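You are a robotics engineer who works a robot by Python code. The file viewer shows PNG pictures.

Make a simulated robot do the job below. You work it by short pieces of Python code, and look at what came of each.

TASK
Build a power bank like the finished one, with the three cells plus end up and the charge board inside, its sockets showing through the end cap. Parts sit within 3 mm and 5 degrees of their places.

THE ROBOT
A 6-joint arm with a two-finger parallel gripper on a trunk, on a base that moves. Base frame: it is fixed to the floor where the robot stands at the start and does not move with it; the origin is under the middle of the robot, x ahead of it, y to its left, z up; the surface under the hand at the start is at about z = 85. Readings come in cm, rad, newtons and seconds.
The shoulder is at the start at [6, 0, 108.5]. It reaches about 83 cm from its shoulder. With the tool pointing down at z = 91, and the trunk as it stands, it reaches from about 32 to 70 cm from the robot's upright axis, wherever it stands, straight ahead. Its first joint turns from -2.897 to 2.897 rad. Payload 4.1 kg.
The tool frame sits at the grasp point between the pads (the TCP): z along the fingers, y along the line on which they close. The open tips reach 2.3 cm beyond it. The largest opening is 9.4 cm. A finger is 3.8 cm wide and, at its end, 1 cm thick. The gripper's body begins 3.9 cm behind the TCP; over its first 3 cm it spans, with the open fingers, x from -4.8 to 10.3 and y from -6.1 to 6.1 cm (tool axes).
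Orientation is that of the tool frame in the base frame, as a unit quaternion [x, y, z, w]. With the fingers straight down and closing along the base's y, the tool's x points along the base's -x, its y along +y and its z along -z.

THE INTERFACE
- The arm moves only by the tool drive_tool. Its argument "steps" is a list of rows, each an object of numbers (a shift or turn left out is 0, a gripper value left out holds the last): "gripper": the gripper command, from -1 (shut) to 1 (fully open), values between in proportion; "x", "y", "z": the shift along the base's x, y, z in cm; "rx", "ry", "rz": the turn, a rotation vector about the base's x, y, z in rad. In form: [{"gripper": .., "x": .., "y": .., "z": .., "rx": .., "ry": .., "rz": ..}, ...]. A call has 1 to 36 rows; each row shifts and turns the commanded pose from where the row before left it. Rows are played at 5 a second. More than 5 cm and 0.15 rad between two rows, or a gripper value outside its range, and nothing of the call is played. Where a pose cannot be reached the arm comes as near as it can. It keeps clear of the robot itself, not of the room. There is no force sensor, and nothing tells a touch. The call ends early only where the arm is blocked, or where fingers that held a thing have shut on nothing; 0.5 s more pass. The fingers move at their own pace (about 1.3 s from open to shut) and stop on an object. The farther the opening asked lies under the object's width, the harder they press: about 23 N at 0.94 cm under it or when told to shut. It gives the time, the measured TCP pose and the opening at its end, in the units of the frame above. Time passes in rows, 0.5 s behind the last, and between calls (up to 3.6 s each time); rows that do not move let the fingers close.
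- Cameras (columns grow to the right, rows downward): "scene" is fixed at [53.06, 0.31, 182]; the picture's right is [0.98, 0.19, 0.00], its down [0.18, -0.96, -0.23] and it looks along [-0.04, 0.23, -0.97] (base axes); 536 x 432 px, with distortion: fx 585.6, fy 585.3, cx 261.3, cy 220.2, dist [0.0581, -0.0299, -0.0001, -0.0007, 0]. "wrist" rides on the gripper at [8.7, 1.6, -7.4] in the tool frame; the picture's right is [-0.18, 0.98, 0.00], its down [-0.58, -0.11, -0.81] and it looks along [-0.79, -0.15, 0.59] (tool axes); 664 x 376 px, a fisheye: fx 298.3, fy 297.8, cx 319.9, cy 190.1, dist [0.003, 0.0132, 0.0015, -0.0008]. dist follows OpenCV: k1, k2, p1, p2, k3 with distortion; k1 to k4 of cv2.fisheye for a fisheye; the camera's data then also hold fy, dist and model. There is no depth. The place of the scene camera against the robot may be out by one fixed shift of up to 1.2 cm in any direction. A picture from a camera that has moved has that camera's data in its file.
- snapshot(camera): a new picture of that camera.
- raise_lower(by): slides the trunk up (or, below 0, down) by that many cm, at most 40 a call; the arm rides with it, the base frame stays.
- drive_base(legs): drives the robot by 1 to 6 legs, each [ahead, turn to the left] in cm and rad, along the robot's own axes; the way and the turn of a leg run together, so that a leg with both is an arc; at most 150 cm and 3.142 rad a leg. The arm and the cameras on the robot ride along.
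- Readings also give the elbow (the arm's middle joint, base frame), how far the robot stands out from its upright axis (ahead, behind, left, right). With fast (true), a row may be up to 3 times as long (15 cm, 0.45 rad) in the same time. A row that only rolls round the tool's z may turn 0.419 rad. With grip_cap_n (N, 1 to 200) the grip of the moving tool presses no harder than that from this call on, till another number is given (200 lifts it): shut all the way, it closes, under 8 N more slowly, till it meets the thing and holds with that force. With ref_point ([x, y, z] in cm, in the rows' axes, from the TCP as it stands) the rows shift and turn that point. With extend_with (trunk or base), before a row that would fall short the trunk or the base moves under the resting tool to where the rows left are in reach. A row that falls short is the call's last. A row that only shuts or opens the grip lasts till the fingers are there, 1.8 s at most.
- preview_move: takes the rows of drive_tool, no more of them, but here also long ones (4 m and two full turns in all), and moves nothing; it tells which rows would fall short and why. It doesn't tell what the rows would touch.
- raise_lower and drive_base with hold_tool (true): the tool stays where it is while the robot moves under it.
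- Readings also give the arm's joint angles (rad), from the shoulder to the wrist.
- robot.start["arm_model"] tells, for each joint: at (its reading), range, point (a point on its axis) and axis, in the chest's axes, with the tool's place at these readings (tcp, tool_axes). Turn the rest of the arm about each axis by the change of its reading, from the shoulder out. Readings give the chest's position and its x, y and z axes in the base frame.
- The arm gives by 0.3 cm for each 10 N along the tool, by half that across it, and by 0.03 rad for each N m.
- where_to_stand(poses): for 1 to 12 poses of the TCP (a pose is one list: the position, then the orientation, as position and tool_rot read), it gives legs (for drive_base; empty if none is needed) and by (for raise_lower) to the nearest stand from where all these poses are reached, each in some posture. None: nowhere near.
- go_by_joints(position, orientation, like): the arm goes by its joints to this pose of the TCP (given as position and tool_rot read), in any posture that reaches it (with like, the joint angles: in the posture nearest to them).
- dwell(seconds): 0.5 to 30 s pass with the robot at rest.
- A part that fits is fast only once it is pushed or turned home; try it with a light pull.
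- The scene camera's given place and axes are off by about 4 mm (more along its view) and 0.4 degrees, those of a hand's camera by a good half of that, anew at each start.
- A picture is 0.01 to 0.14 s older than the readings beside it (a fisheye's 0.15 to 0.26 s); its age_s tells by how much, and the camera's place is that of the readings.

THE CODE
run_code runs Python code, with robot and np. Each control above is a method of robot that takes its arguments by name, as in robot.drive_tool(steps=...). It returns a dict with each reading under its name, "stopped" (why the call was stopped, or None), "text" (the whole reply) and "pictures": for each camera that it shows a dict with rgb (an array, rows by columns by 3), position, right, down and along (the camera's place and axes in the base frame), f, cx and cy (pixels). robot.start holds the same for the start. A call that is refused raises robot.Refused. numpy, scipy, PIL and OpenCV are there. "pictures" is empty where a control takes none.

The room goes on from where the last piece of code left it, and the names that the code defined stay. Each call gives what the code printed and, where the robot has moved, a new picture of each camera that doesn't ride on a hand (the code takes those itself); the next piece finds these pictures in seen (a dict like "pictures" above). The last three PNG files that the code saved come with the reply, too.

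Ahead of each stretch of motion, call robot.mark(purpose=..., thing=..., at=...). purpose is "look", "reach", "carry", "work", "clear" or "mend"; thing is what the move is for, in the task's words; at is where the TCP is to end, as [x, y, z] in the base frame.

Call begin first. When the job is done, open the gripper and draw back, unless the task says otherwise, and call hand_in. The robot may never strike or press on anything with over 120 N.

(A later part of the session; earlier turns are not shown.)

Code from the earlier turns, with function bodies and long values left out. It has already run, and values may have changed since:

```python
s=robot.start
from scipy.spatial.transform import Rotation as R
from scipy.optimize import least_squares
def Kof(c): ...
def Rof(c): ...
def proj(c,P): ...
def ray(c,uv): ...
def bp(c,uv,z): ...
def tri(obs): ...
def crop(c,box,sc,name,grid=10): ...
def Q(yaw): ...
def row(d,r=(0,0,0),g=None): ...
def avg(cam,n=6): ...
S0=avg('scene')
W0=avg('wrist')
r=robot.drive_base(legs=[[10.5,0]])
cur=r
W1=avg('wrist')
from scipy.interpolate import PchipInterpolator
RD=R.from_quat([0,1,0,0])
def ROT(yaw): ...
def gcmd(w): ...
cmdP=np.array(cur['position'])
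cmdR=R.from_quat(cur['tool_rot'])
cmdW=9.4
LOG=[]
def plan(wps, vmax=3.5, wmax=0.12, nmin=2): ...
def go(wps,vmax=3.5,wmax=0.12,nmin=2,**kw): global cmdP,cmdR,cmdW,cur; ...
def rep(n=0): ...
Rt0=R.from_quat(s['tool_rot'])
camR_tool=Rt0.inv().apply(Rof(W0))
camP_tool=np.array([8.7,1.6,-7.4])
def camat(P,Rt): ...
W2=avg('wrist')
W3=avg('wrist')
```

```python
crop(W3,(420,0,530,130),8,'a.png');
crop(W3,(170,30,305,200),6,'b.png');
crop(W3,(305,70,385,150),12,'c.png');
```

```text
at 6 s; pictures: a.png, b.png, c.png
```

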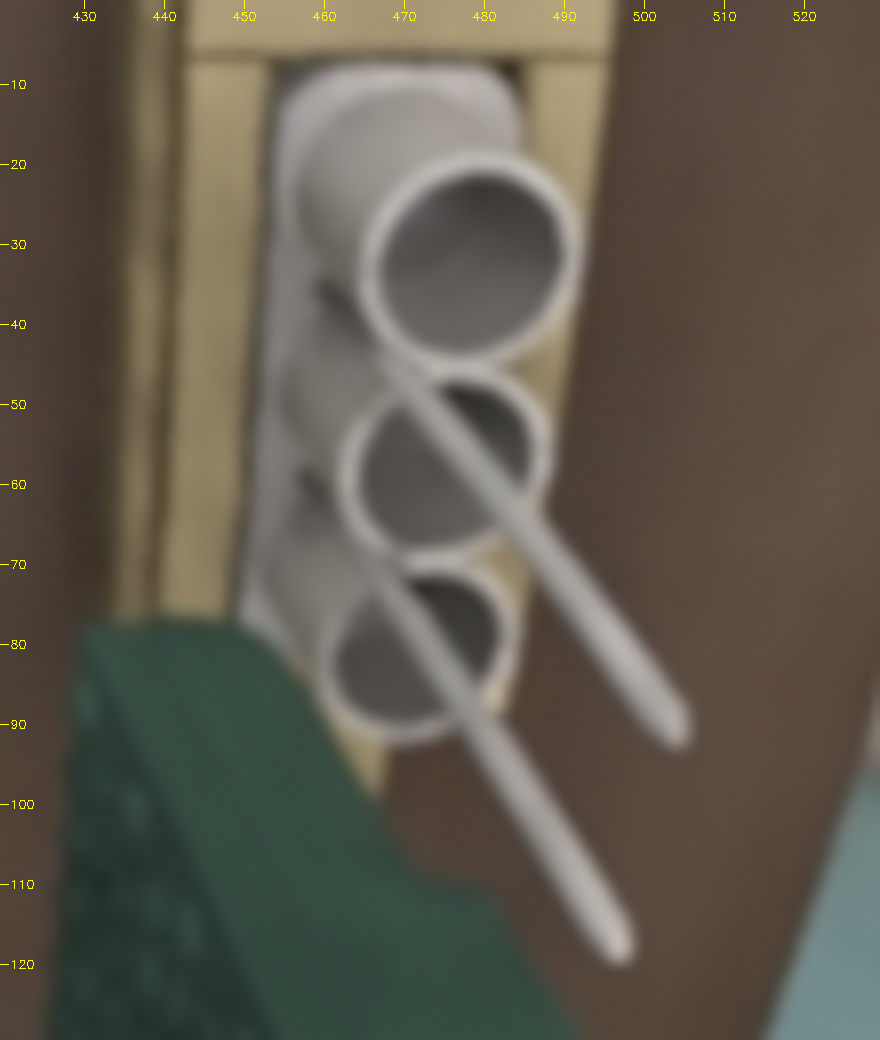

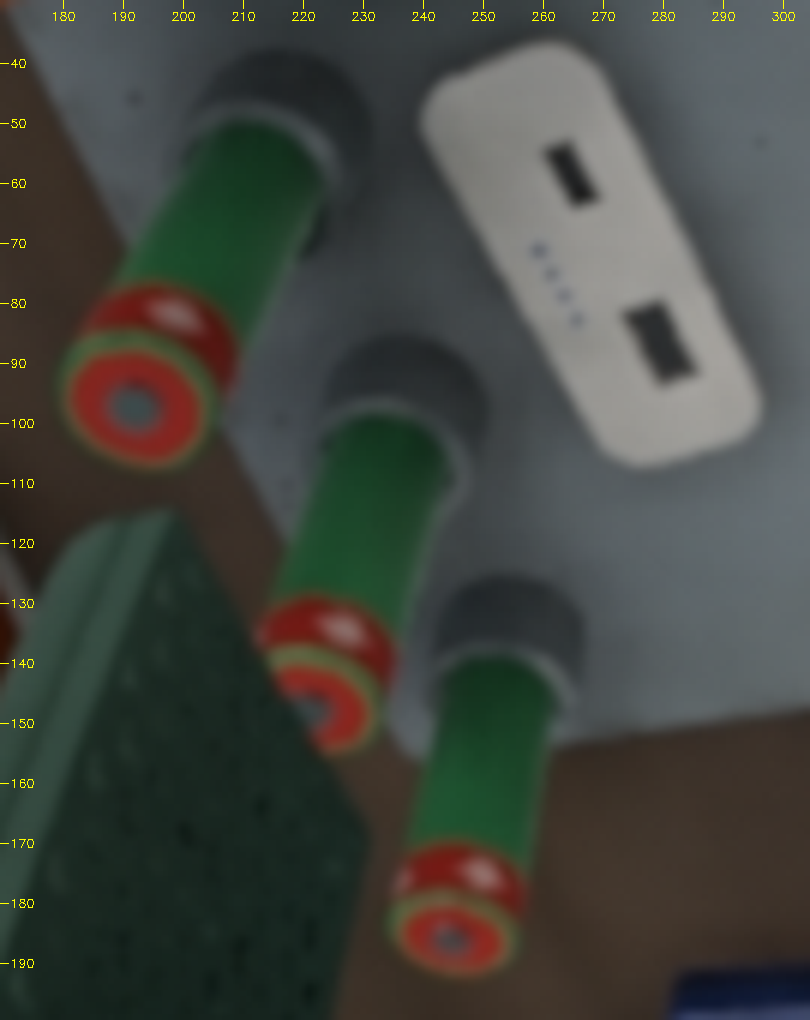

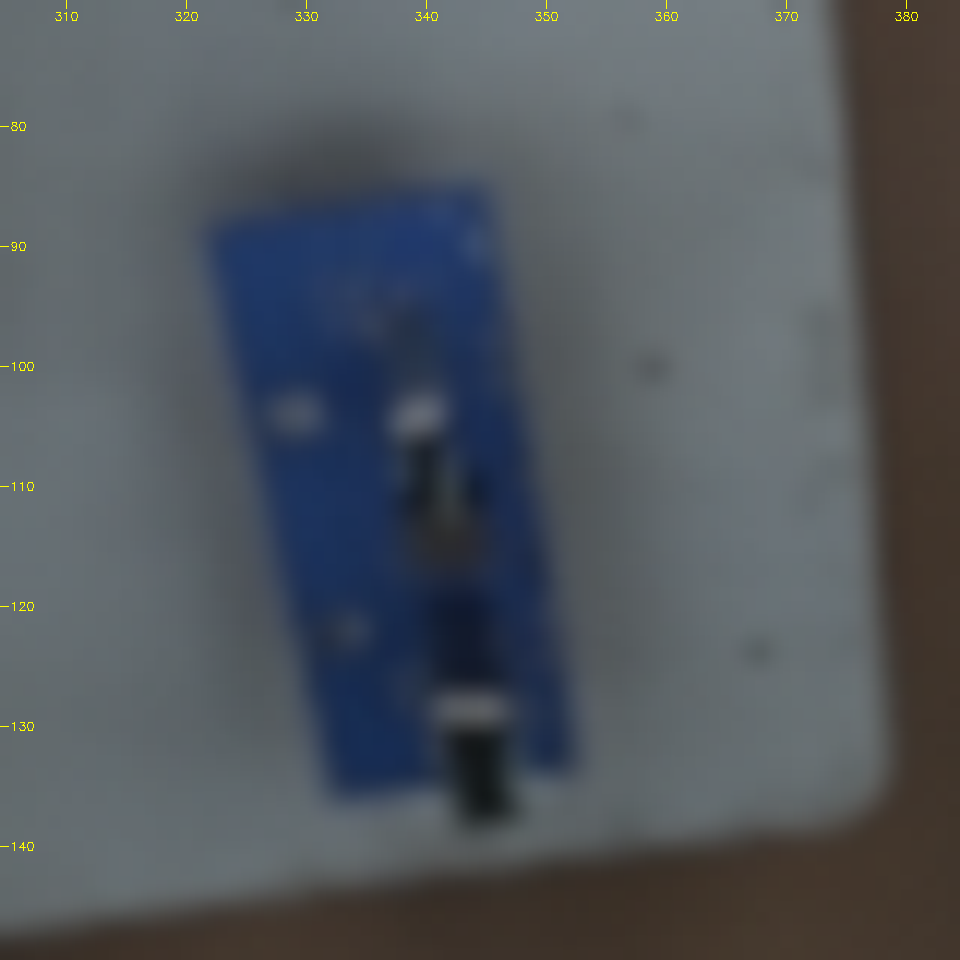

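```python
AM=s['arm_model']
def fk(q,chest=(10.48,0,108.45)):
    Pt=np.array(AM['tcp'],float); Rt=R.from_matrix(np.array(AM['tool_axes']).T)
    for i in range(6,-1,-1):
        ax=np.array(AM['axis'][i]); 
        if not ax.any(): continue
        r_=R.from_rotvec(ax/np.linalg.norm(ax)*(q[i]-AM['at'][i])); pt=np.array(AM['point'][i])
        Pt=pt+r_.apply(Pt-pt); Rt=r_*Rt
    return Pt+chest,Rt
for cp,cr,d in LOG:
    a,b=fk(d['joint angles']); print(cp,d['position'],a,(b*cr.inv()).as_rotvec())
W0['tcp']=(np.array(s['position']),Rt0); W1['tcp']=(np.array(r['position']),R.from_quat(r['tool_rot']))
for c in (W0,W1,W2,W3):
    print(c['tcp'][1].inv().apply(c['position']-c['tcp'][0]), R.from_matrix(Rof(c).T@Rof(camat(*c['tcp']))).as_rotvec()*1000)
V={'S0':S0,'W0':W0,'W2':W2,'W3':W3}
OBS={
'W2':dict(cupA=(367.9,13.1),cupB=(386.2,32.9),cupC=(402.1,51.8),post2=(381.9,65.5),post1=(402.8,88.1),screw1=(417.5,65.9),c2=(246.1,196.1),c1=(282.4,214.3),capC=(248.8,120.5),capA=(273,132.6),bmm=(315.5,108.6),bpm=(301,119.9),bmp=(352.4,138.9),hole1=(329.8,137.9)),
'W3':dict(cupA=(478.5,32.5),cupB=(475.3,57.6),cupC=(471.5,80.8),post2=(504,90.8),post1=(496.9,117.6),c3=(192,97.2),c2=(221.2,147.7),c1=(244.8,186.3),capC=(264.7,58.7),capA=(279.5,86.7),bpm=(321.8,88.2),bmm=(345.2,84.6),bmp=(352.7,133.7),bpp=(332.2,136.3),hole2=(329.3,104),hole1=(333.3,122),screwP=(405.8,183.8)),
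'S0':dict(cupA=(268.3,217.8),cupB=(271.8,205.9),cupC=(275.1,193.8),post1=(277.9,191.3),post2=(274.6,204.1),screw1=(280.1,179.1),screw2=(262.5,240.9),c1=(403,189.3),c2=(396.5,217.9),c3=(389.6,246.8),capA=(363.5,222.5),capC=(361.8,239.1),bmp=(341.6,178.5),bpp=(353.3,181.3),bpm=(345.1,212.3),bmm=(333.5,209.3),hole1=(348.3,190.5),hole2=(345,201.9),screwP=(323.8,120)),
'W0':dict(screw2=(562.3,17.5),cupA=(586.7,27.8),cupB=(594.5,29.5),cupC=(602.7,31.7),post1=(618,51.8),post2=(609.8,49.8),c1=(586.3,128),c2=(571,127.3),c3=(553.8,127),capA=(564.7,94),capC=(553.3,94.8))}
camP_tool=np.mean([c['tcp'][1].inv().apply(c['position']-c['tcp'][0]) for c in (W0,W1,W2,W3)]+[[8.7,1.6,-7.4]]*6,0)
def nominal(c):
    Rc=R.from_matrix(Rof(c).T@camR_tool)
    Rt=R.concatenate([Rc,c['tcp'][1]]).mean()
    return (c['tcp'][0]+c['position']-Rt.apply(camP_tool))/2,Rt
def wcam(P,Rt,m):
    c={k:W0[k] for k in ('f','fy','cx','cy','dist','model')}
    c['position']=P+Rt.apply(camP_tool+m[:3]); c['right'],c['down'],c['along']=(Rt*R.from_rotvec(m[3:])).apply(camR_tool); c['P']=P;c['Rt']=Rt
    return c
def mk(name,e,m):
    c=V[name]
    if name[0]=='S':
        o=dict(c); o['position']=c['position']+e[:3]; o['right'],o['down'],o['along']=R.from_rotvec(e[3:]).apply(Rof(c)); return o
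    if 'nom' not in c: c['nom']=nominal(c)
    P,Rt=c['nom']; o=wcam(P+e[:3],R.from_rotvec(e[3:])*Rt,m); o['rgb']=c['rgb']; return o
def BA(show=True,extra=None):
    global C,PT,MNT
    vs=list(OBS); names=sorted({k for v in vs for k in OBS[v] if sum(k in OBS[u] for u in vs)>1})
    x0=np.r_[np.zeros(6+6*len(vs)),np.concatenate([tri([(V[v],OBS[v][k]) for v in vs if k in OBS[v]])[0] for k in names])]
    def un(x): return x[:6],{v:x[6+6*i:12+6*i] for i,v in enumerate(vs)},dict(zip(names,x[6+6*len(vs):].reshape(-1,3)))
    def res(x):
        m,E,P=un(x); o=[m/np.array([.15]*3+[.003]*3)]
        for v in vs:
            o.append(E[v]/np.array([.8]*3+[.006]*3 if v[0]=='S' else [.045]*3+[.001]*3))
            ks=[k for k in OBS[v] if k in P]
            o.append(((proj(mk(v,E[v],m),[P[k] for k in ks])-np.array([OBS[v][k] for k in ks]))/(0.25 if v[0]=='S' else 0.35)).ravel())
        if extra: o.append(extra(m,P))
        return np.concatenate(o)
    so=least_squares(res,x0,loss='soft_l1',f_scale=2,x_scale='jac'); MNT,E,PT=un(so.x); sd=np.sqrt(np.diag(np.linalg.inv(so.jac.T@so.jac))); SD=un(sd)
    C={v:mk(v,E[v],MNT) for v in vs}
    print('mount',MNT,'sd',SD[0])
    for v in vs:
        ks=[k for k in OBS[v] if k in PT]; d=proj(C[v],[PT[k] for k in ks])-np.array([OBS[v][k] for k in ks]); n=np.linalg.norm(d,axis=1)
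        print(v,E[v],'rms %.2f'%np.sqrt((n**2).mean()),ks[n.argmax()],'%.2f'%n.max())
    if show:
        for k in names: print(k,PT[k],SD[2][k])
BA()
```

```text
[ 52.5  21.  101.5] [52.51, 21.12, 101.41] [ 52.505  21.098 101.469] [-0.004  0.002 -0.002]
[60.5 21.2 99.5] [60.5, 21.18, 99.54] [60.553 21.193 99.493] [-0.003  0.002  0.   ]
[ 8.75  1.72 -7.33] [0. 0. 0.]
[ 8.72  1.6  -7.23] [ 0.502 -1.651  0.819]
[ 8.656  1.451 -7.533] [ 1.051  0.57  -2.986]
[ 8.61   1.485 -7.251] [-1.52   1.057 -0.   ]
mount [-0.162 -0.146 -0.024 -0.005 -0.008  0.   ] sd [0.106 0.094 0.149 0.002 0.003 0.002]
W2 [ 0.026 -0.009 -0.028 -0.001  0.    -0.   ] rms 0.24 post2 0.39
W3 [-0.017  0.014  0.02   0.001  0.    -0.   ] rms 0.19 post2 0.31
S0 [-0.166 -0.142 -0.763  0.002  0.003  0.002] rms 0.15 hole2 0.27
W0 [-0.008 -0.004  0.01   0.    -0.001  0.001] rms 0.70 c1 1.33
bmm [59.929 26.722 86.218] [0.105 0.102 0.202]
bmp [60.41  32.23  86.357] [0.108 0.115 0.205]
bpm [61.878 26.519 86.308] [0.11  0.104 0.203]
bpp [62.4   32.149 86.256] [0.114 0.134 0.227]
c1 [69.78  30.365 91.942] [0.132 0.12  0.19 ]
c2 [69.391 25.577 91.896] [0.13  0.112 0.187]
c3 [69.03  20.842 91.741] [0.135 0.111 0.201]
capA [65.155 25.38  86.274] [0.118 0.107 0.204]
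capC [65.323 22.522 86.238] [0.117 0.104 0.201]
cupA [49.55  22.742 88.268] [0.086 0.081 0.184]
cupB [49.713 24.842 88.245] [0.087 0.084 0.185]
cupC [49.904 26.943 88.259] [0.088 0.087 0.187]
hole1 [61.839 30.328 86.377] [0.111 0.112 0.204]
hole2 [61.66  28.298 86.285] [0.111 0.129 0.236]
post1 [50.444 25.757 93.93 ] [0.088 0.083 0.171]
post2 [50.294 23.644 93.926] [0.087 0.081 0.171]
screw1 [50.199 30.287 86.025] [0.093 0.125 0.247]
screw2 [49.265 19.252 85.689] [0.094 0.102 0.213]
screwP [55.726 42.365 85.851] [0.111 0.158 0.231]
at 6 s; pictures: none, as the robot has not moved
```

```python
def gam(c,g=0.6):
    o=dict(c); o['rgb']=(255*(c['rgb']/255.)**g).astype(np.uint8); return o
crop(gam(W1),(120,100,250,245),7,'a.png');
crop(gam(W1),(410,65,540,220),7,'b.png');
ct=wcam(np.zeros(3),R.identity(),MNT)
def onplane(c,uv,p0,n):
    r_=ray(c,uv); n=np.array(n,float); return c['position']+r_*((np.array(p0)-c['position'])@n)/(r_@n)
for cc in (ct,wcam(np.zeros(3),R.identity(),MNT*0)):
    for uv in [(198.5,114.5),(231,169),(219,230),(160,220)]: print('L',uv,onplane(cc,uv,(0,-4.695,0),(0,1,0)))
    for uv in [(430,77.5),(424.5,137),(443,208),(478,203)]: print('R',uv,onplane(cc,uv,(0,4.695,0),(0,1,0)))
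```

```text
L (198.5, 114.5) [ 2.283 -4.695  1.685]
L (231, 169) [-1.211 -4.695  1.626]
L (219, 230) [-1.257 -4.695 -1.683]
L (160, 220) [ 2.325 -4.695 -3.277]
R (430, 77.5) [1.693 4.695 2.56 ]
R (424.5, 137) [-1.794  4.695  2.637]
R (443, 208) [-2.197  4.695 -1.164]
R (478, 203) [ 1.37   4.695 -3.224]
L (198.5, 114.5) [ 2.414 -4.695  1.885]
L (231, 169) [-1.141 -4.695  1.854]
L (219, 230) [-1.24  -4.695 -1.496]
L (160, 220) [ 2.392 -4.695 -3.145]
R (430, 77.5) [2.147 4.695 2.343]
R (424.5, 137) [-1.23   4.695  2.444]
R (443, 208) [-1.593  4.695 -1.269]
R (478, 203) [ 1.847  4.695 -3.293]
at 6 s; pictures: a.png, b.png
```

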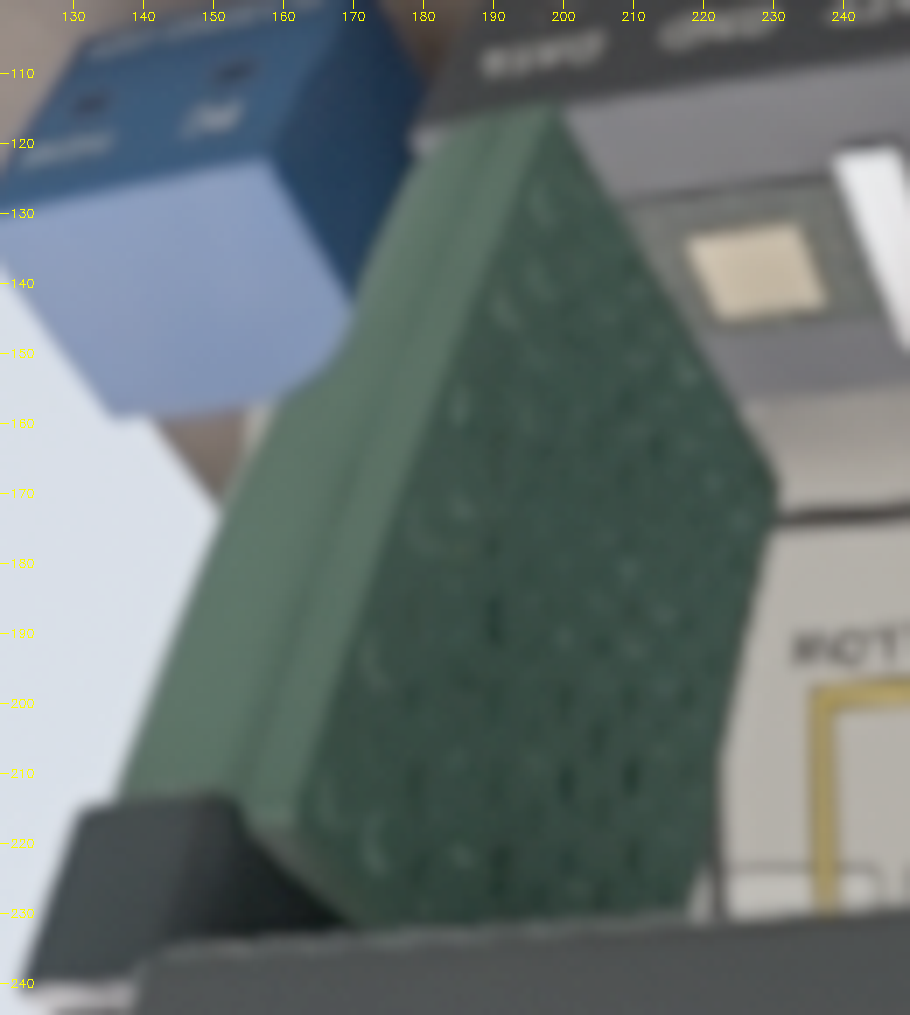

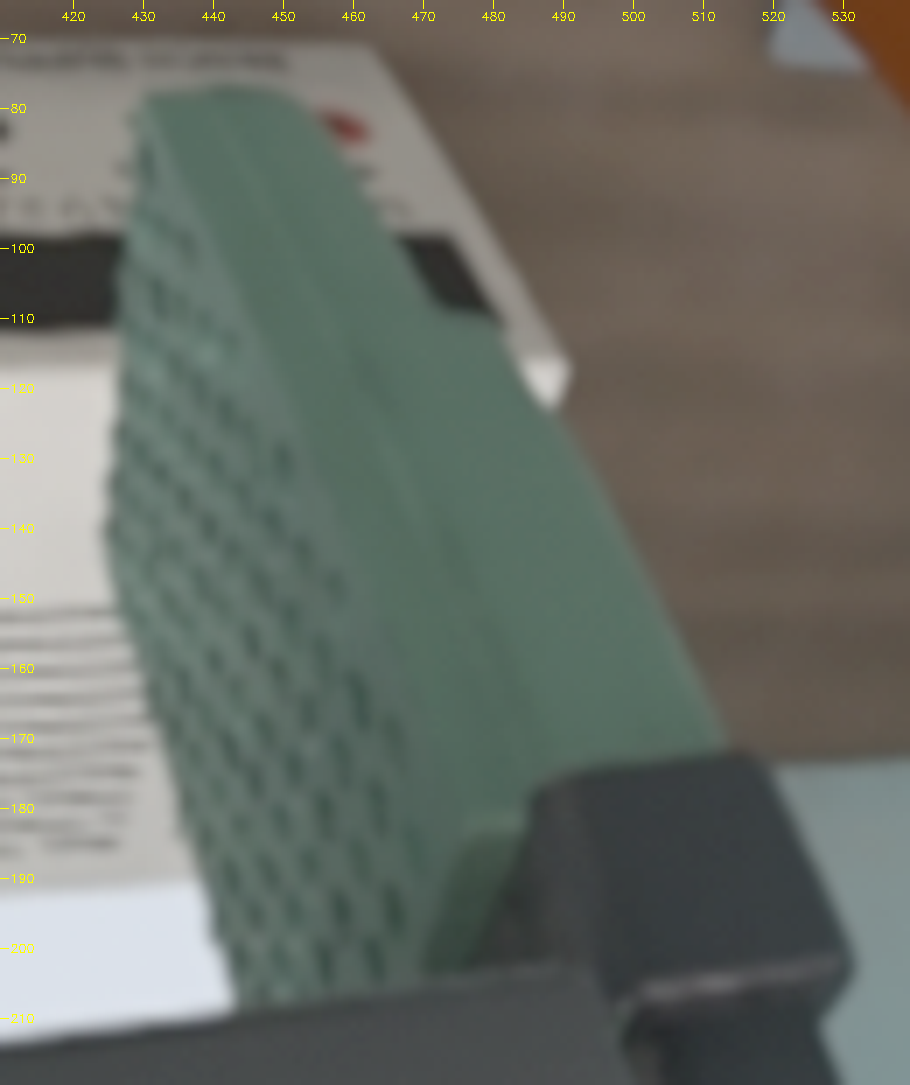

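```python
FING=[(9.39,(1,-1),(198.5,114.2)),(9.39,(-1,-1),(231,169)),(9.39,(1,1),(429.7,77.8)),(9.39,(-1,1),(424.3,140))]
def wcam(P,Rt,m):
    c={k:W0[k] for k in ('f','fy','cx','cy','dist','model')}
    if len(m)>6:
        c['f']*=1+m[6]; c['fy']*=1+m[6]; c['cx']+=m[7]; c['cy']+=m[8]
    c['position']=P+Rt.apply(camP_tool+m[:3]); c['right'],c['down'],c['along']=(Rt*R.from_rotvec(m[3:6])).apply(camR_tool); c['P']=P;c['Rt']=Rt
    return c
NM=12
def BA(show=True,extra=None):
    global C,PT,MNT
    vs=list(OBS); names=sorted({k for v in vs for k in OBS[v] if sum(k in OBS[u] for u in vs)>1})
    x0=np.r_[np.zeros(NM+6*len(vs)),np.concatenate([tri([(V[v],OBS[v][k]) for v in vs if k in OBS[v]])[0] for k in names])]
    def un(x): return x[:NM],{v:x[NM+6*i:NM+6+6*i] for i,v in enumerate(vs)},dict(zip(names,x[NM+6*len(vs):].reshape(-1,3)))
    def res(x):
        m,E,P=un(x); o=[m/np.array([.15]*3+[.003]*3+[.003,1,1,.05,.2,.05])]
        ct=wcam(np.zeros(3),R.identity(),m)
        o.append(((proj(ct,[[sx*(1.9+m[9]),sy*(w_/2+m[10]),2.3+m[11]] for w_,(sx,sy),uv in FING])-[f_[2] for f_ in FING])/0.8).ravel())
        for v in vs:
            o.append(E[v]/np.array([.8]*3+[.006]*3 if v[0]=='S' else [.045]*3+[.001]*3))
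            ks=[k for k in OBS[v] if k in P]
            o.append(((proj(mk(v,E[v],m),[P[k] for k in ks])-np.array([OBS[v][k] for k in ks]))/(0.25 if v[0]=='S' else 0.35)).ravel())
        if extra: o.append(extra(m,P))
        return np.concatenate(o)
    so=least_squares(res,x0,loss='soft_l1',f_scale=2,x_scale='jac'); MNT,E,PT=un(so.x); sd=np.sqrt(np.diag(np.linalg.inv(so.jac.T@so.jac))); SD=un(sd)
    C={v:mk(v,E[v],MNT) for v in vs}
    print('mount',MNT,'\nsd',SD[0],'\nfing',so.fun[NM:NM+2*len(FING)]*.8)
    for v in vs:
        ks=[k for k in OBS[v] if k in PT]; d=proj(C[v],[PT[k] for k in ks])-np.array([OBS[v][k] for k in ks]); n=np.linalg.norm(d,axis=1)
        print(v,E[v],'rms %.2f'%np.sqrt((n**2).mean()),ks[n.argmax()],'%.2f'%n.max())
    if show:
        for k in names: print(k,PT[k],SD[2][k])
BA()
crop(gam(W1,.8),(510,0,664,150),7,'a.png');
crop(gam(W2,.8),(120,45,220,175),8,'b.png');
```

```text
mount [-0.261  0.099  0.016 -0.004 -0.005  0.    -0.002  0.211 -0.451 -0.06
  0.14  -0.005] 
sd [0.094 0.047 0.1   0.002 0.003 0.002 0.003 0.822 0.843 0.033 0.05  0.049] 
fing [ 0.238 -0.072  0.152 -1.617  0.326 -0.341  0.141  2.572]
W2 [ 0.037 -0.052 -0.033 -0.001  0.    -0.   ] rms 0.22 cupB 0.34
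W3 [-0.009  0.07   0.047  0.001  0.001 -0.001] rms 0.20 cupA 0.31
S0 [-0.3    0.086 -1.032  0.001  0.003  0.003] rms 0.15 hole2 0.27
W0 [-0.025 -0.01  -0.008 -0.    -0.     0.001] rms 0.70 c1 1.28
bmm [59.71  26.771 86.294] [0.065 0.097 0.16 ]
bmp [60.19  32.261 86.421] [0.069 0.113 0.165]
bpm [61.653 26.57  86.38 ] [0.071 0.098 0.163]
bpp [62.174 32.182 86.321] [0.075 0.131 0.193]
c1 [69.527 30.409 91.991] [0.095 0.115 0.152]
c2 [69.141 25.642 91.948] [0.094 0.103 0.148]
c3 [68.78  20.924 91.8  ] [0.103 0.099 0.162]
capA [64.919 25.436 86.347] [0.081 0.1   0.166]
capC [65.085 22.588 86.315] [0.08  0.094 0.163]
cupA [49.376 22.803 88.373] [0.056 0.076 0.134]
cupB [49.539 24.892 88.346] [0.056 0.081 0.135]
cupC [49.728 26.983 88.354] [0.056 0.085 0.138]
hole1 [61.615 30.366 86.442] [0.072 0.109 0.165]
hole2 [61.435 28.345 86.354] [0.072 0.124 0.203]
post1 [50.269 25.809 94.003] [0.056 0.08  0.119]
post2 [50.12  23.709 94.004] [0.056 0.075 0.117]
screw1 [50.021 30.322 86.1  ] [0.063 0.125 0.213]
screw2 [49.091 19.326 85.797] [0.069 0.094 0.177]
screwP [55.523 42.357 85.911] [0.076 0.16  0.198]
at 6 s; pictures: a.png, b.png
```

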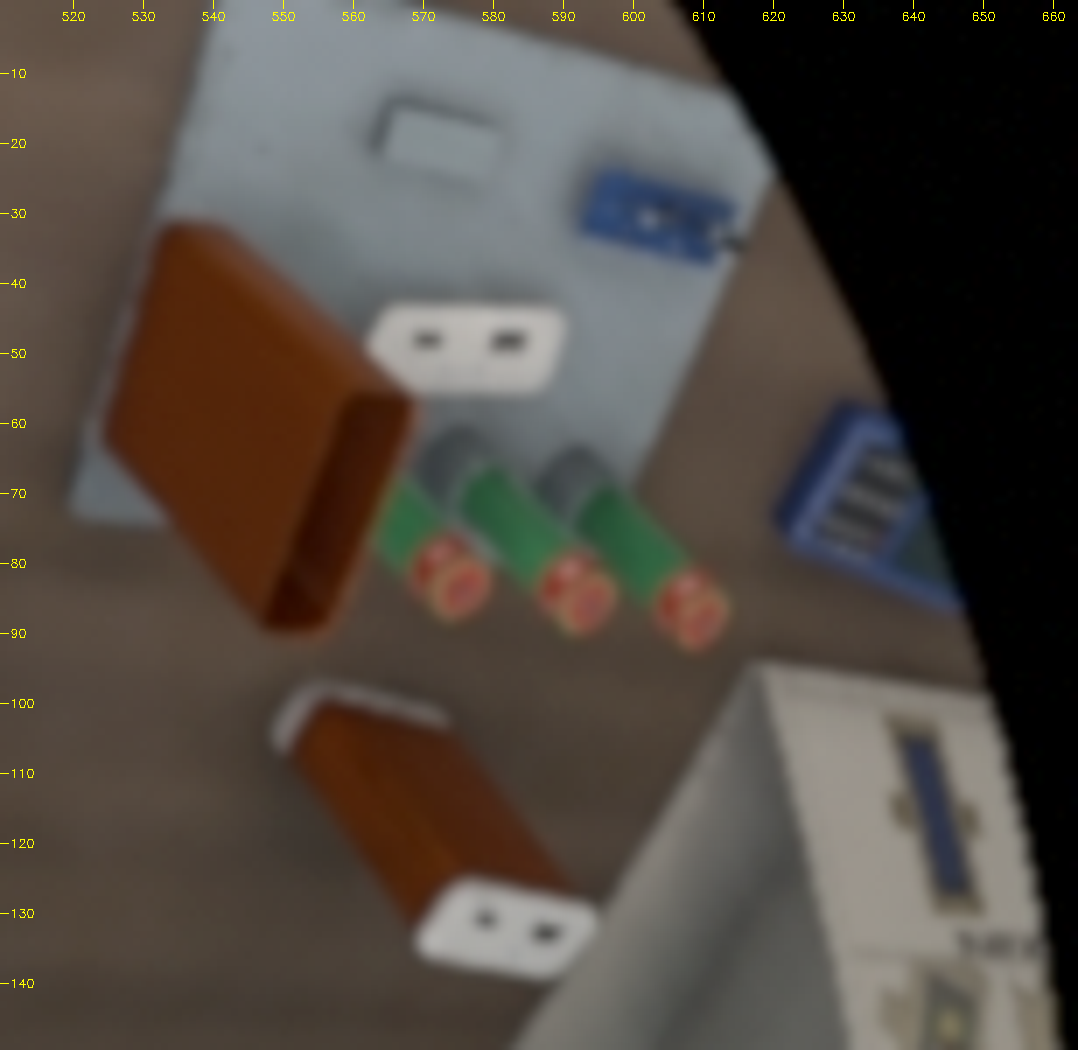

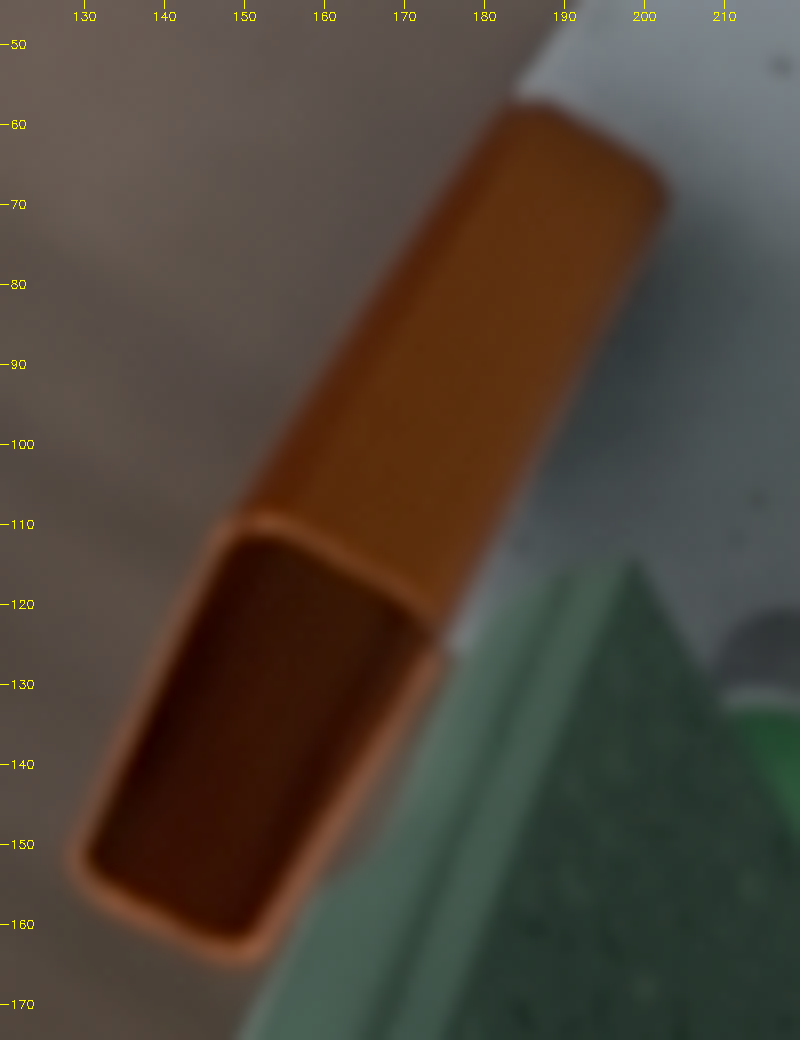

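```python
for k in ('c1','c2','c3'): OBS['W0'].pop(k)
V['W1']=W1; OBS['W1']=dict(capA=(582.2,48.2),capC=(570.5,48.1),finA=(587.5,132.8),finC=(578.9,130.8))
OBS['W0'].update(finA=(566.3,167),finC=(557.7,166.7)); OBS['S0'].update(finA=(464.3,212.3),finC=(457.9,229.3))
def snap(name):
    c=avg('wrist'); c['tcp']=(np.array(cur['position']),R.from_quat(cur['tool_rot'])); c['q']=cur['joint angles']; c['cmd']=(cmdP.copy(),cmdR); c['w']=cur['gripper_width']; c['chest']=cur['chest position']; V[name]=c; return c
YJ=1.487
TX=ROT(YJ).apply([1,0,0]); TY=ROT(YJ).apply([0,1,0])
g=PT['c3']+0.6*TX
robot.mark(purpose='reach',thing='first cell',at=[float(g[0]),float(g[1]),91.8])
go([((g[0]-2,g[1]+.3,97.8),None,None),((g[0],g[1],95.6),ROT(YJ),4.0)],vmax=2.5)
c=snap('W4')
crop(gam(c,.8),(0,0,664,376),2,'a.png',50);
crop(gam(c,.8),(230,70,430,230),6,'b.png');
crop(gam(c,.8),(410,40,600,200),6,'c.png');
```

```text
rows 6 stopped None cmd [68.73  20.326 95.6  ] meas [68.69, 20.42, 95.38] d [-0.04   0.094 -0.22 ] dR [-0.003  0.003 -0.002] w 3.95 q [-0.374, 0.819, 0.0, 1.285, -0.002, 1.044, -1.11] trunk [-51.5, 7.5]
at 8 s; pictures: scene, a.png, b.png, c.png
```

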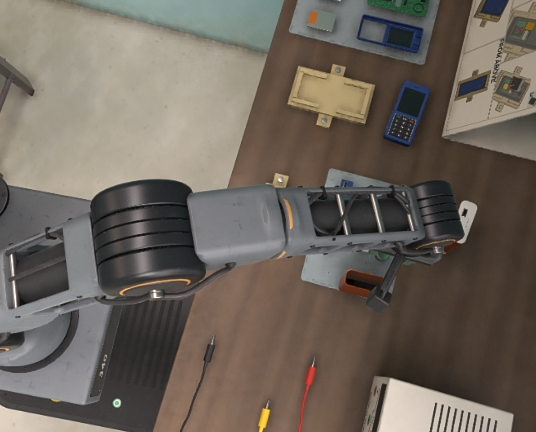

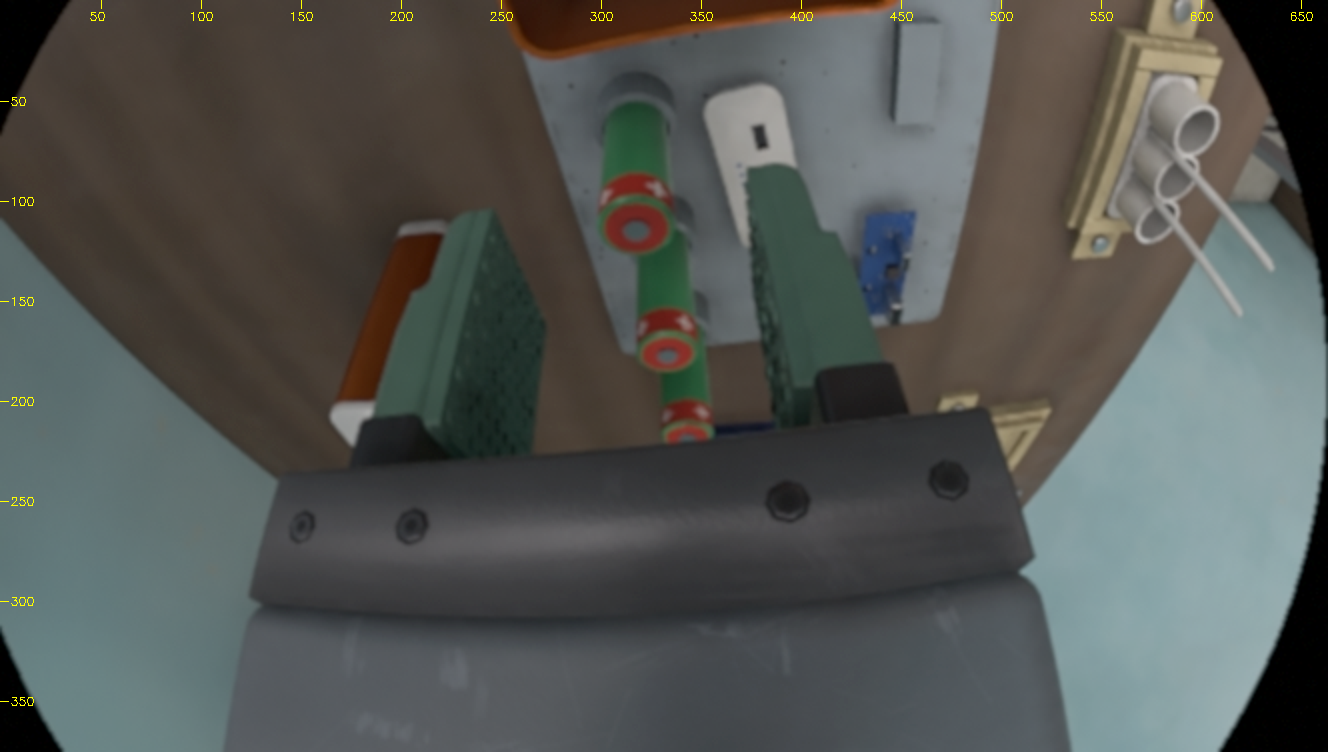

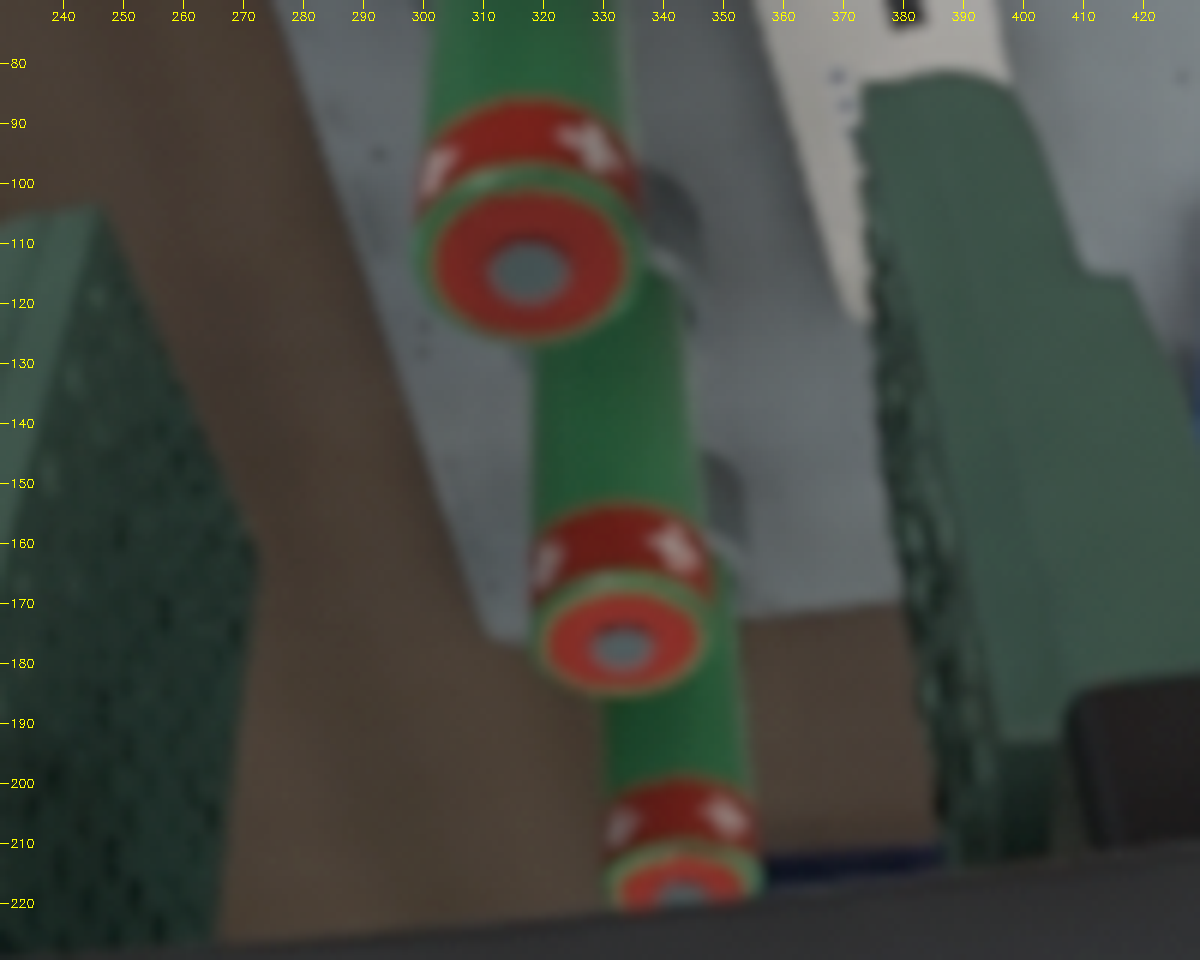

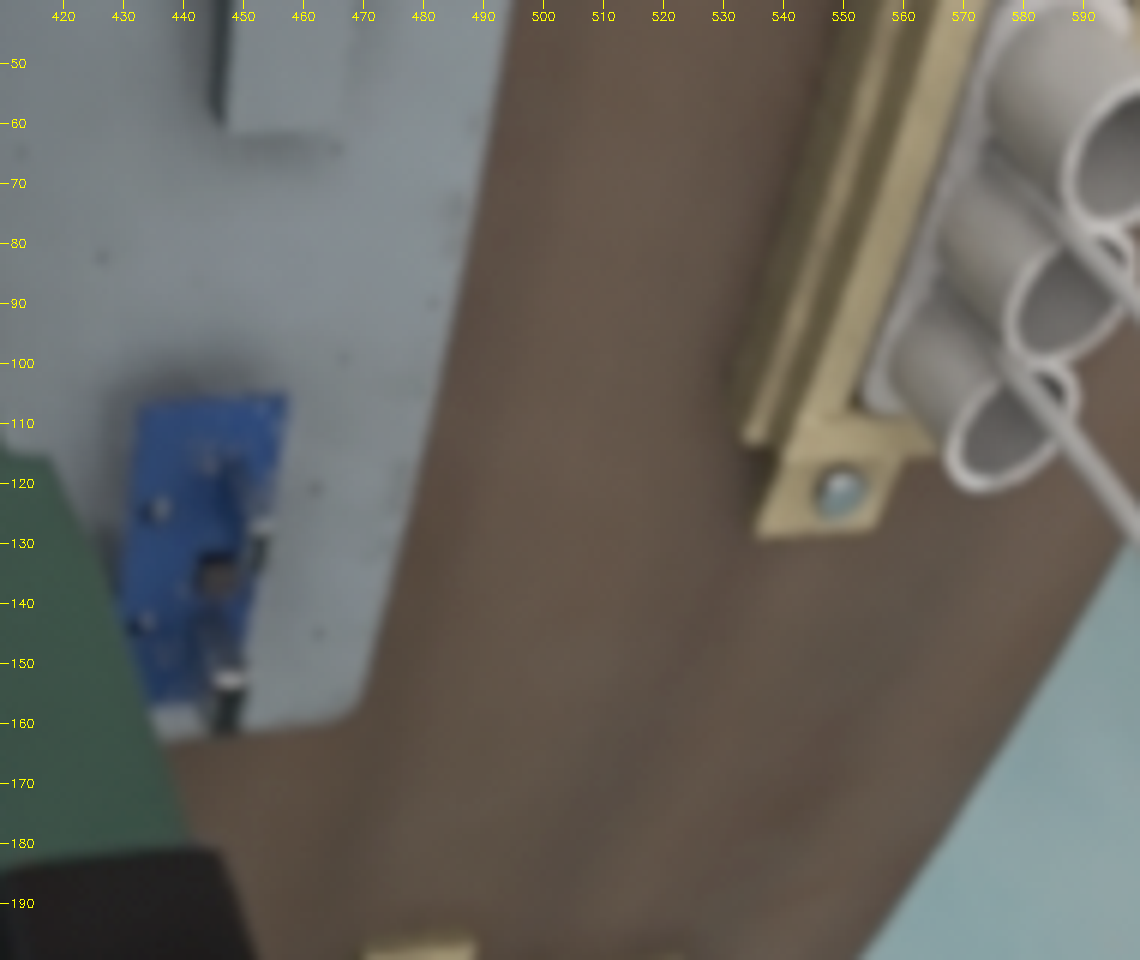

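```python
crop(gam(c,.8),(540,0,660,170),6,'a.png');
OBS['W4']=dict(c3=(317.5,114.9),c2=(333.2,177.3),c1=(343.2,218.8),bpm=(432.5,107.3),bmm=(457.7,104.9),hole2=(435.5,124.5),hole1=(433.2,143.4),screw1=(549.6,121.6),capC=(379.5,68))
FING+= [(3.95,(1,-1),(246.2,103.8)),(3.95,(-1,-1),(272.8,161.5)),(3.95,(1,1),(372.6,83.4))]
BA()
print(fk(c['q'])[0],c['nom'][0])
print(proj(C['W4'],[PT[k] for k in ('cupA','cupB','cupC','post2','post1','screw2')]))
```

```text
mount [ 0.013  0.313 -0.322 -0.001 -0.002  0.002  0.001  1.023 -0.477 -0.012
  0.433  0.022] 
sd [0.087 0.056 0.109 0.002 0.003 0.002 0.002 0.866 0.746 0.027 0.057 0.051] 
fing [-3.112  0.916 -2.942 -1.331  1.889 -0.436  1.885  2.287  3.903 -1.122
  3.221 -0.929 -7.365  0.432]
W2 [ 0.062 -0.099 -0.04  -0.    -0.     0.   ] rms 0.18 cupB 0.34
W3 [-0.033  0.101  0.018  0.     0.001 -0.   ] rms 0.18 bpm 0.33
S0 [-1.041 -0.05  -0.727  0.001 -0.002 -0.003] rms 0.15 hole2 0.35
W0 [-0.054  0.007  0.006  0.     0.     0.001] rms 0.32 cupA 0.51
W1 [ 0.039 -0.036 -0.018 -0.001 -0.    -0.001] rms 0.25 finC 0.34
W4 [-0.006  0.027  0.035  0.     0.     0.   ] rms 0.12 capC 0.20
bmm [59.618 26.577 86.436] [0.055 0.083 0.127]
bmp [60.132 32.1   86.525] [0.063 0.102 0.144]
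bpm [61.593 26.398 86.477] [0.056 0.086 0.129]
bpp [62.121 32.008 86.447] [0.066 0.12  0.172]
c1 [69.436 30.183 92.232] [0.069 0.104 0.126]
c2 [69.009 25.392 92.219] [0.066 0.096 0.123]
c3 [68.579 20.626 92.203] [0.067 0.094 0.128]
capA [64.855 25.242 86.454] [0.066 0.092 0.141]
capC [65.003 22.365 86.445] [0.059 0.085 0.131]
cupA [49.222 22.658 88.456] [0.058 0.073 0.124]
cupB [49.395 24.759 88.418] [0.058 0.077 0.125]
cupC [49.595 26.863 88.42 ] [0.058 0.08  0.126]
finA [78.639 27.602 94.185] [0.106 0.129 0.179]
finC [77.957 24.753 94.237] [0.103 0.122 0.174]
hole1 [61.563 30.205 86.534] [0.058 0.093 0.132]
hole2 [61.37  28.176 86.47 ] [0.058 0.097 0.141]
post1 [50.107 25.687 94.127] [0.058 0.076 0.113]
post2 [49.947 23.576 94.135] [0.058 0.073 0.112]
screw1 [49.939 30.302 85.971] [0.062 0.083 0.131]
screw2 [48.94  19.191 85.87 ] [0.069 0.09  0.172]
screwP [55.503 42.259 85.954] [0.076 0.138 0.171]
[68.637 20.428 95.428] [68.658 20.469 95.426]
[[598.077  65.236]
 [587.977  88.674]
 [578.097 110.265]
 [635.312 133.366]
 [619.591 156.551]
 [590.006   4.244]]
at 8 s; pictures: a.png
```

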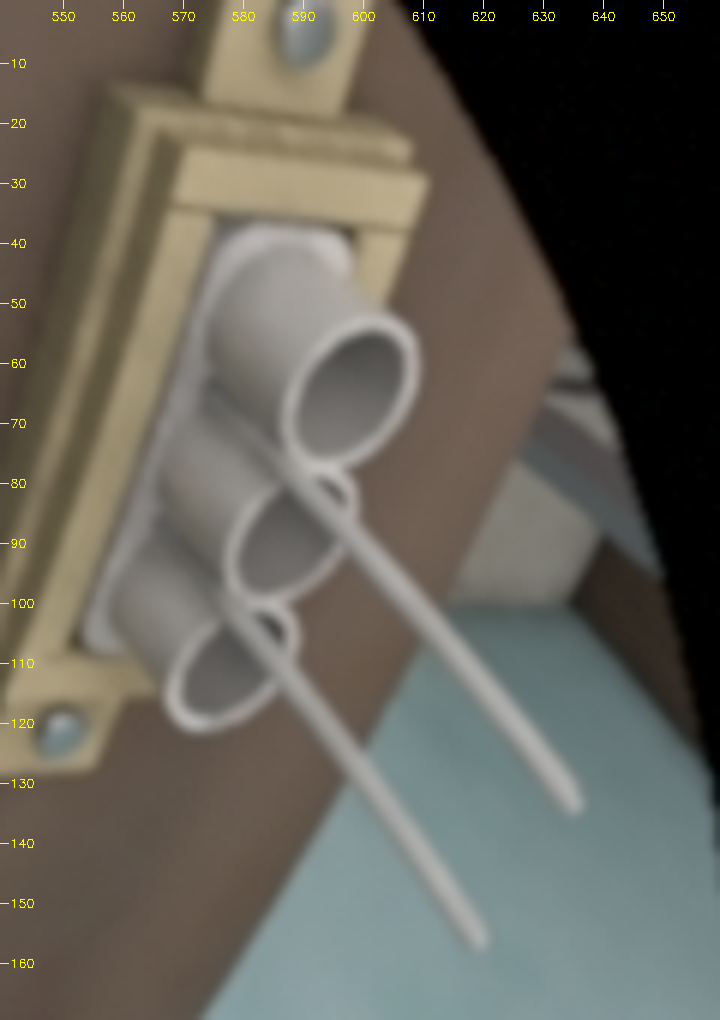

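```python
c2=avg('wrist'); print(c2['position'],c['position'],c2['age_s'],np.abs(c2['rgb'].astype(float)-c['rgb']).mean())
crop(gam(c2,.8),(230,70,430,230),6,'b.png');
m0=np.array([-0.2,0.05,0,-0.004,-0.005,0])
ct=wcam(np.zeros(3),R.identity(),m0)
for w_,sg,uv in FING: print(w_,sg,onplane(ct,uv,(0,0,2.3),(0,0,1)))
```

```text
[ 66.31  12.02 102.88] [ 66.31  12.02 102.88] 0.174 2.9175758886610272
9.39 (1, -1) [ 1.895 -4.884  2.3  ]
9.39 (-1, -1) [-1.892 -4.927  2.3  ]
9.39 (1, 1) [1.884 4.773 2.3  ]
9.39 (-1, 1) [-1.595  4.763  2.3  ]
3.95 (1, -1) [ 1.874 -2.614  2.3  ]
3.95 (-1, -1) [-1.794 -2.598  2.3  ]
3.95 (1, 1) [1.874 2.499 2.3  ]
at 8 s; pictures: b.png
```

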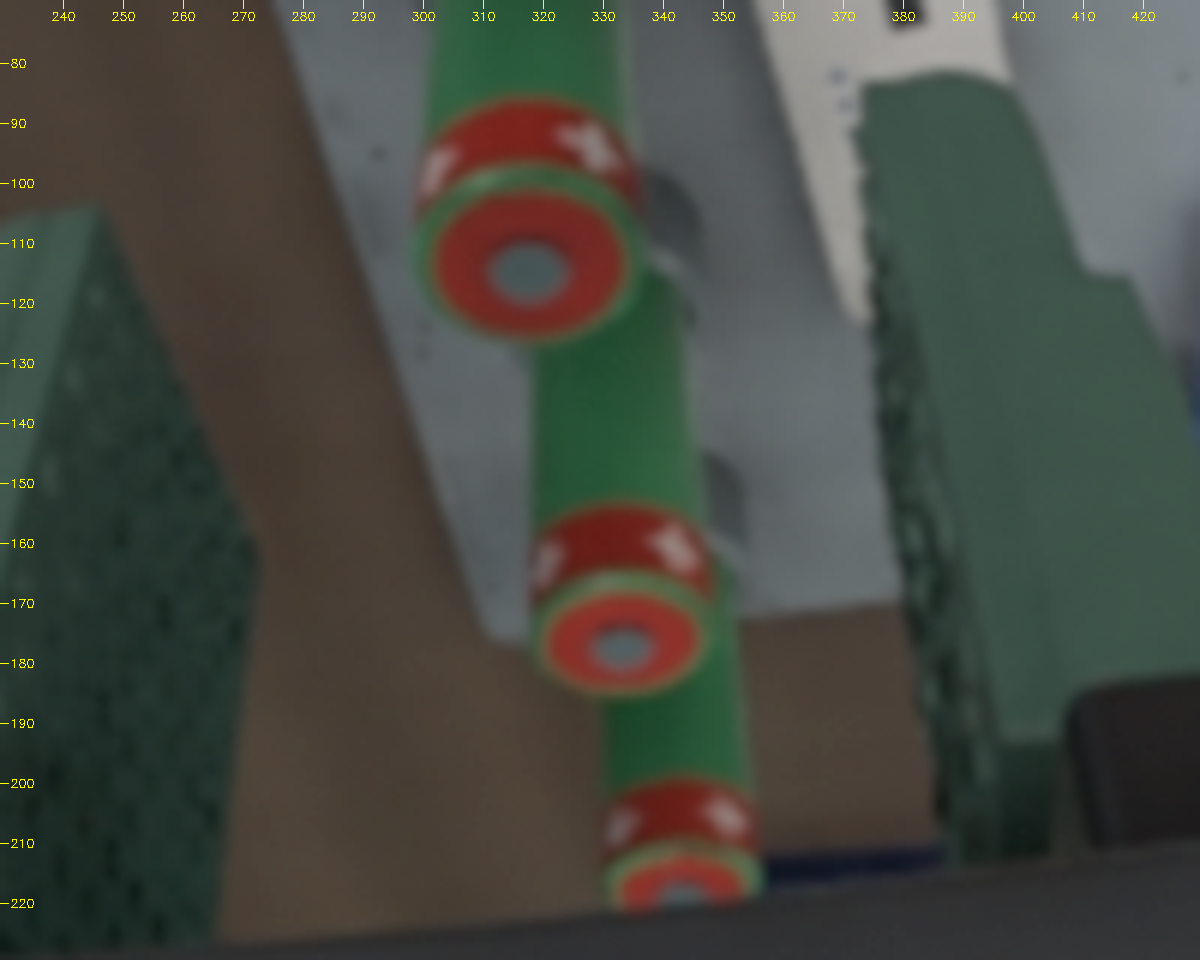

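```python
FING=[(9.39,(1,-1),(198.5,114.2)),(9.39,(-1,-1),(231,169)),(9.39,(1,1),(429.7,77.8)),(4.84,(1,-1),(246.2,103.8)),(4.84,(-1,-1),(272.8,161.5)),(4.84,(1,1),(372.6,83.4))]
OBS['W4'].update(cupA=(598,65.3),cupB=(587.9,88.8),cupC=(578.2,110.3),post2=(635.2,133.6),post1=(619.2,156.2))
BA()
for k in ('c1','c2','c3'): print(k,C['W4']['Rt'].inv().apply(PT[k]-C['W4']['P']))
print(bp(C['W4'],(298.6,111),91.8)-bp(C['W4'],(337,110),91.8))
```

```text
mount [-0.243  0.136  0.006 -0.002 -0.002  0.001  0.     0.028 -0.459 -0.036
  0.132 -0.004] 
sd [0.072 0.036 0.084 0.002 0.003 0.002 0.002 0.76  0.709 0.024 0.031 0.048] 
fing [ 0.067  0.069  0.358 -0.669  0.237  0.119 -0.042 -0.252  0.092  0.797
  0.03  -0.128]
W2 [ 0.002 -0.074 -0.038 -0.001 -0.     0.   ] rms 0.19 cupB 0.30
W3 [-0.004  0.058  0.014  0.     0.    -0.   ] rms 0.18 bpm 0.33
S0 [-0.646  0.095 -1.095  0.001 -0.     0.001] rms 0.14 hole2 0.33
W0 [-0.039  0.02   0.009  0.     0.     0.001] rms 0.31 cupA 0.39
W1 [ 0.035 -0.023 -0.009 -0.001 -0.    -0.001] rms 0.22 finA 0.27
W4 [0.007 0.01  0.026 0.    0.    0.   ] rms 0.12 post1 0.22
bmm [59.731 26.751 86.138] [0.043 0.071 0.109]
bmp [60.225 32.274 86.222] [0.052 0.091 0.129]
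bpm [61.705 26.581 86.173] [0.044 0.073 0.11 ]
bpp [62.213 32.19  86.137] [0.056 0.111 0.159]
c1 [69.537 30.391 91.908] [0.056 0.089 0.107]
c2 [69.13  25.605 91.892] [0.053 0.081 0.104]
c3 [68.721 20.844 91.876] [0.054 0.078 0.109]
capA [64.967 25.437 86.149] [0.056 0.079 0.126]
capC [65.128 22.566 86.132] [0.046 0.071 0.112]
cupA [49.365 22.8   88.172] [0.046 0.058 0.097]
cupB [49.53  24.9   88.136] [0.046 0.061 0.098]
cupC [49.721 26.993 88.148] [0.046 0.064 0.1  ]
finA [78.726 27.807 93.937] [0.095 0.115 0.166]
finC [78.061 24.961 93.978] [0.093 0.108 0.161]
hole1 [61.66  30.383 86.232] [0.046 0.081 0.114]
hole2 [61.475 28.353 86.169] [0.046 0.086 0.122]
post1 [50.254 25.833 93.814] [0.046 0.062 0.09 ]
post2 [50.104 23.717 93.846] [0.046 0.059 0.089]
screw1 [50.046 30.432 85.699] [0.051 0.074 0.113]
screw2 [49.088 19.344 85.536] [0.059 0.082 0.158]
screwP [55.559 42.411 85.653] [0.065 0.129 0.159]
c1 [-9.961 -0.016  3.512]
c2 [-5.158 -0.026  3.542]
c3 [-0.379 -0.033  3.574]
[ 1.743 -0.433  0.   ]
at 8 s; pictures: none, as the robot has not moved
```

```python
def go(wps,vmax=3.5,wmax=0.12,nmin=2,grip=None,pre=None,settle=0,**kw):
    global cmdP,cmdR,cmdW,cur
    r0=[]
    if pre is not None: r0=[dict(gripper=gcmd(pre))]; cmdW=pre
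    rows,X=plan(wps,vmax,wmax,nmin); rows=r0+rows; w_=X[-1,6]
    if grip is not None: rows.append(dict(gripper=gcmd(grip))); w_=grip
    rows+=[row((0,0,0))]*settle
    cur=robot.drive_tool(steps=rows,**kw)
    cmdP=X[-1,:3].copy(); cmdR=R.from_rotvec(X[-1,3:6])*cmdR; cmdW=w_
    rep(len(rows)); print('  fk',fk(cur['joint angles'])[0]); return cur
go([((68.72,20.2,92.0),None,3.2)],vmax=1.5,grip=0,grip_cap_n=14)
c=snap('G1')
crop(gam(c,.8),(0,0,664,376),2,'a.png',50);
crop(gam(c,.8),(230,60,430,230),6,'b.png');
```

```text
rows 5 stopped None cmd [68.72 20.2  92.  ] meas [68.78, 20.12, 91.87] d [ 0.06 -0.08 -0.13] dR [-0.004 -0.004 -0.002] w 1.73 q [-0.37, 0.871, 0.0, 1.306, -0.005, 0.965, -1.112] trunk [-51.5, 7.5]
  fk [68.677 20.158 91.876]
at 11 s; pictures: scene, a.png, b.png
```

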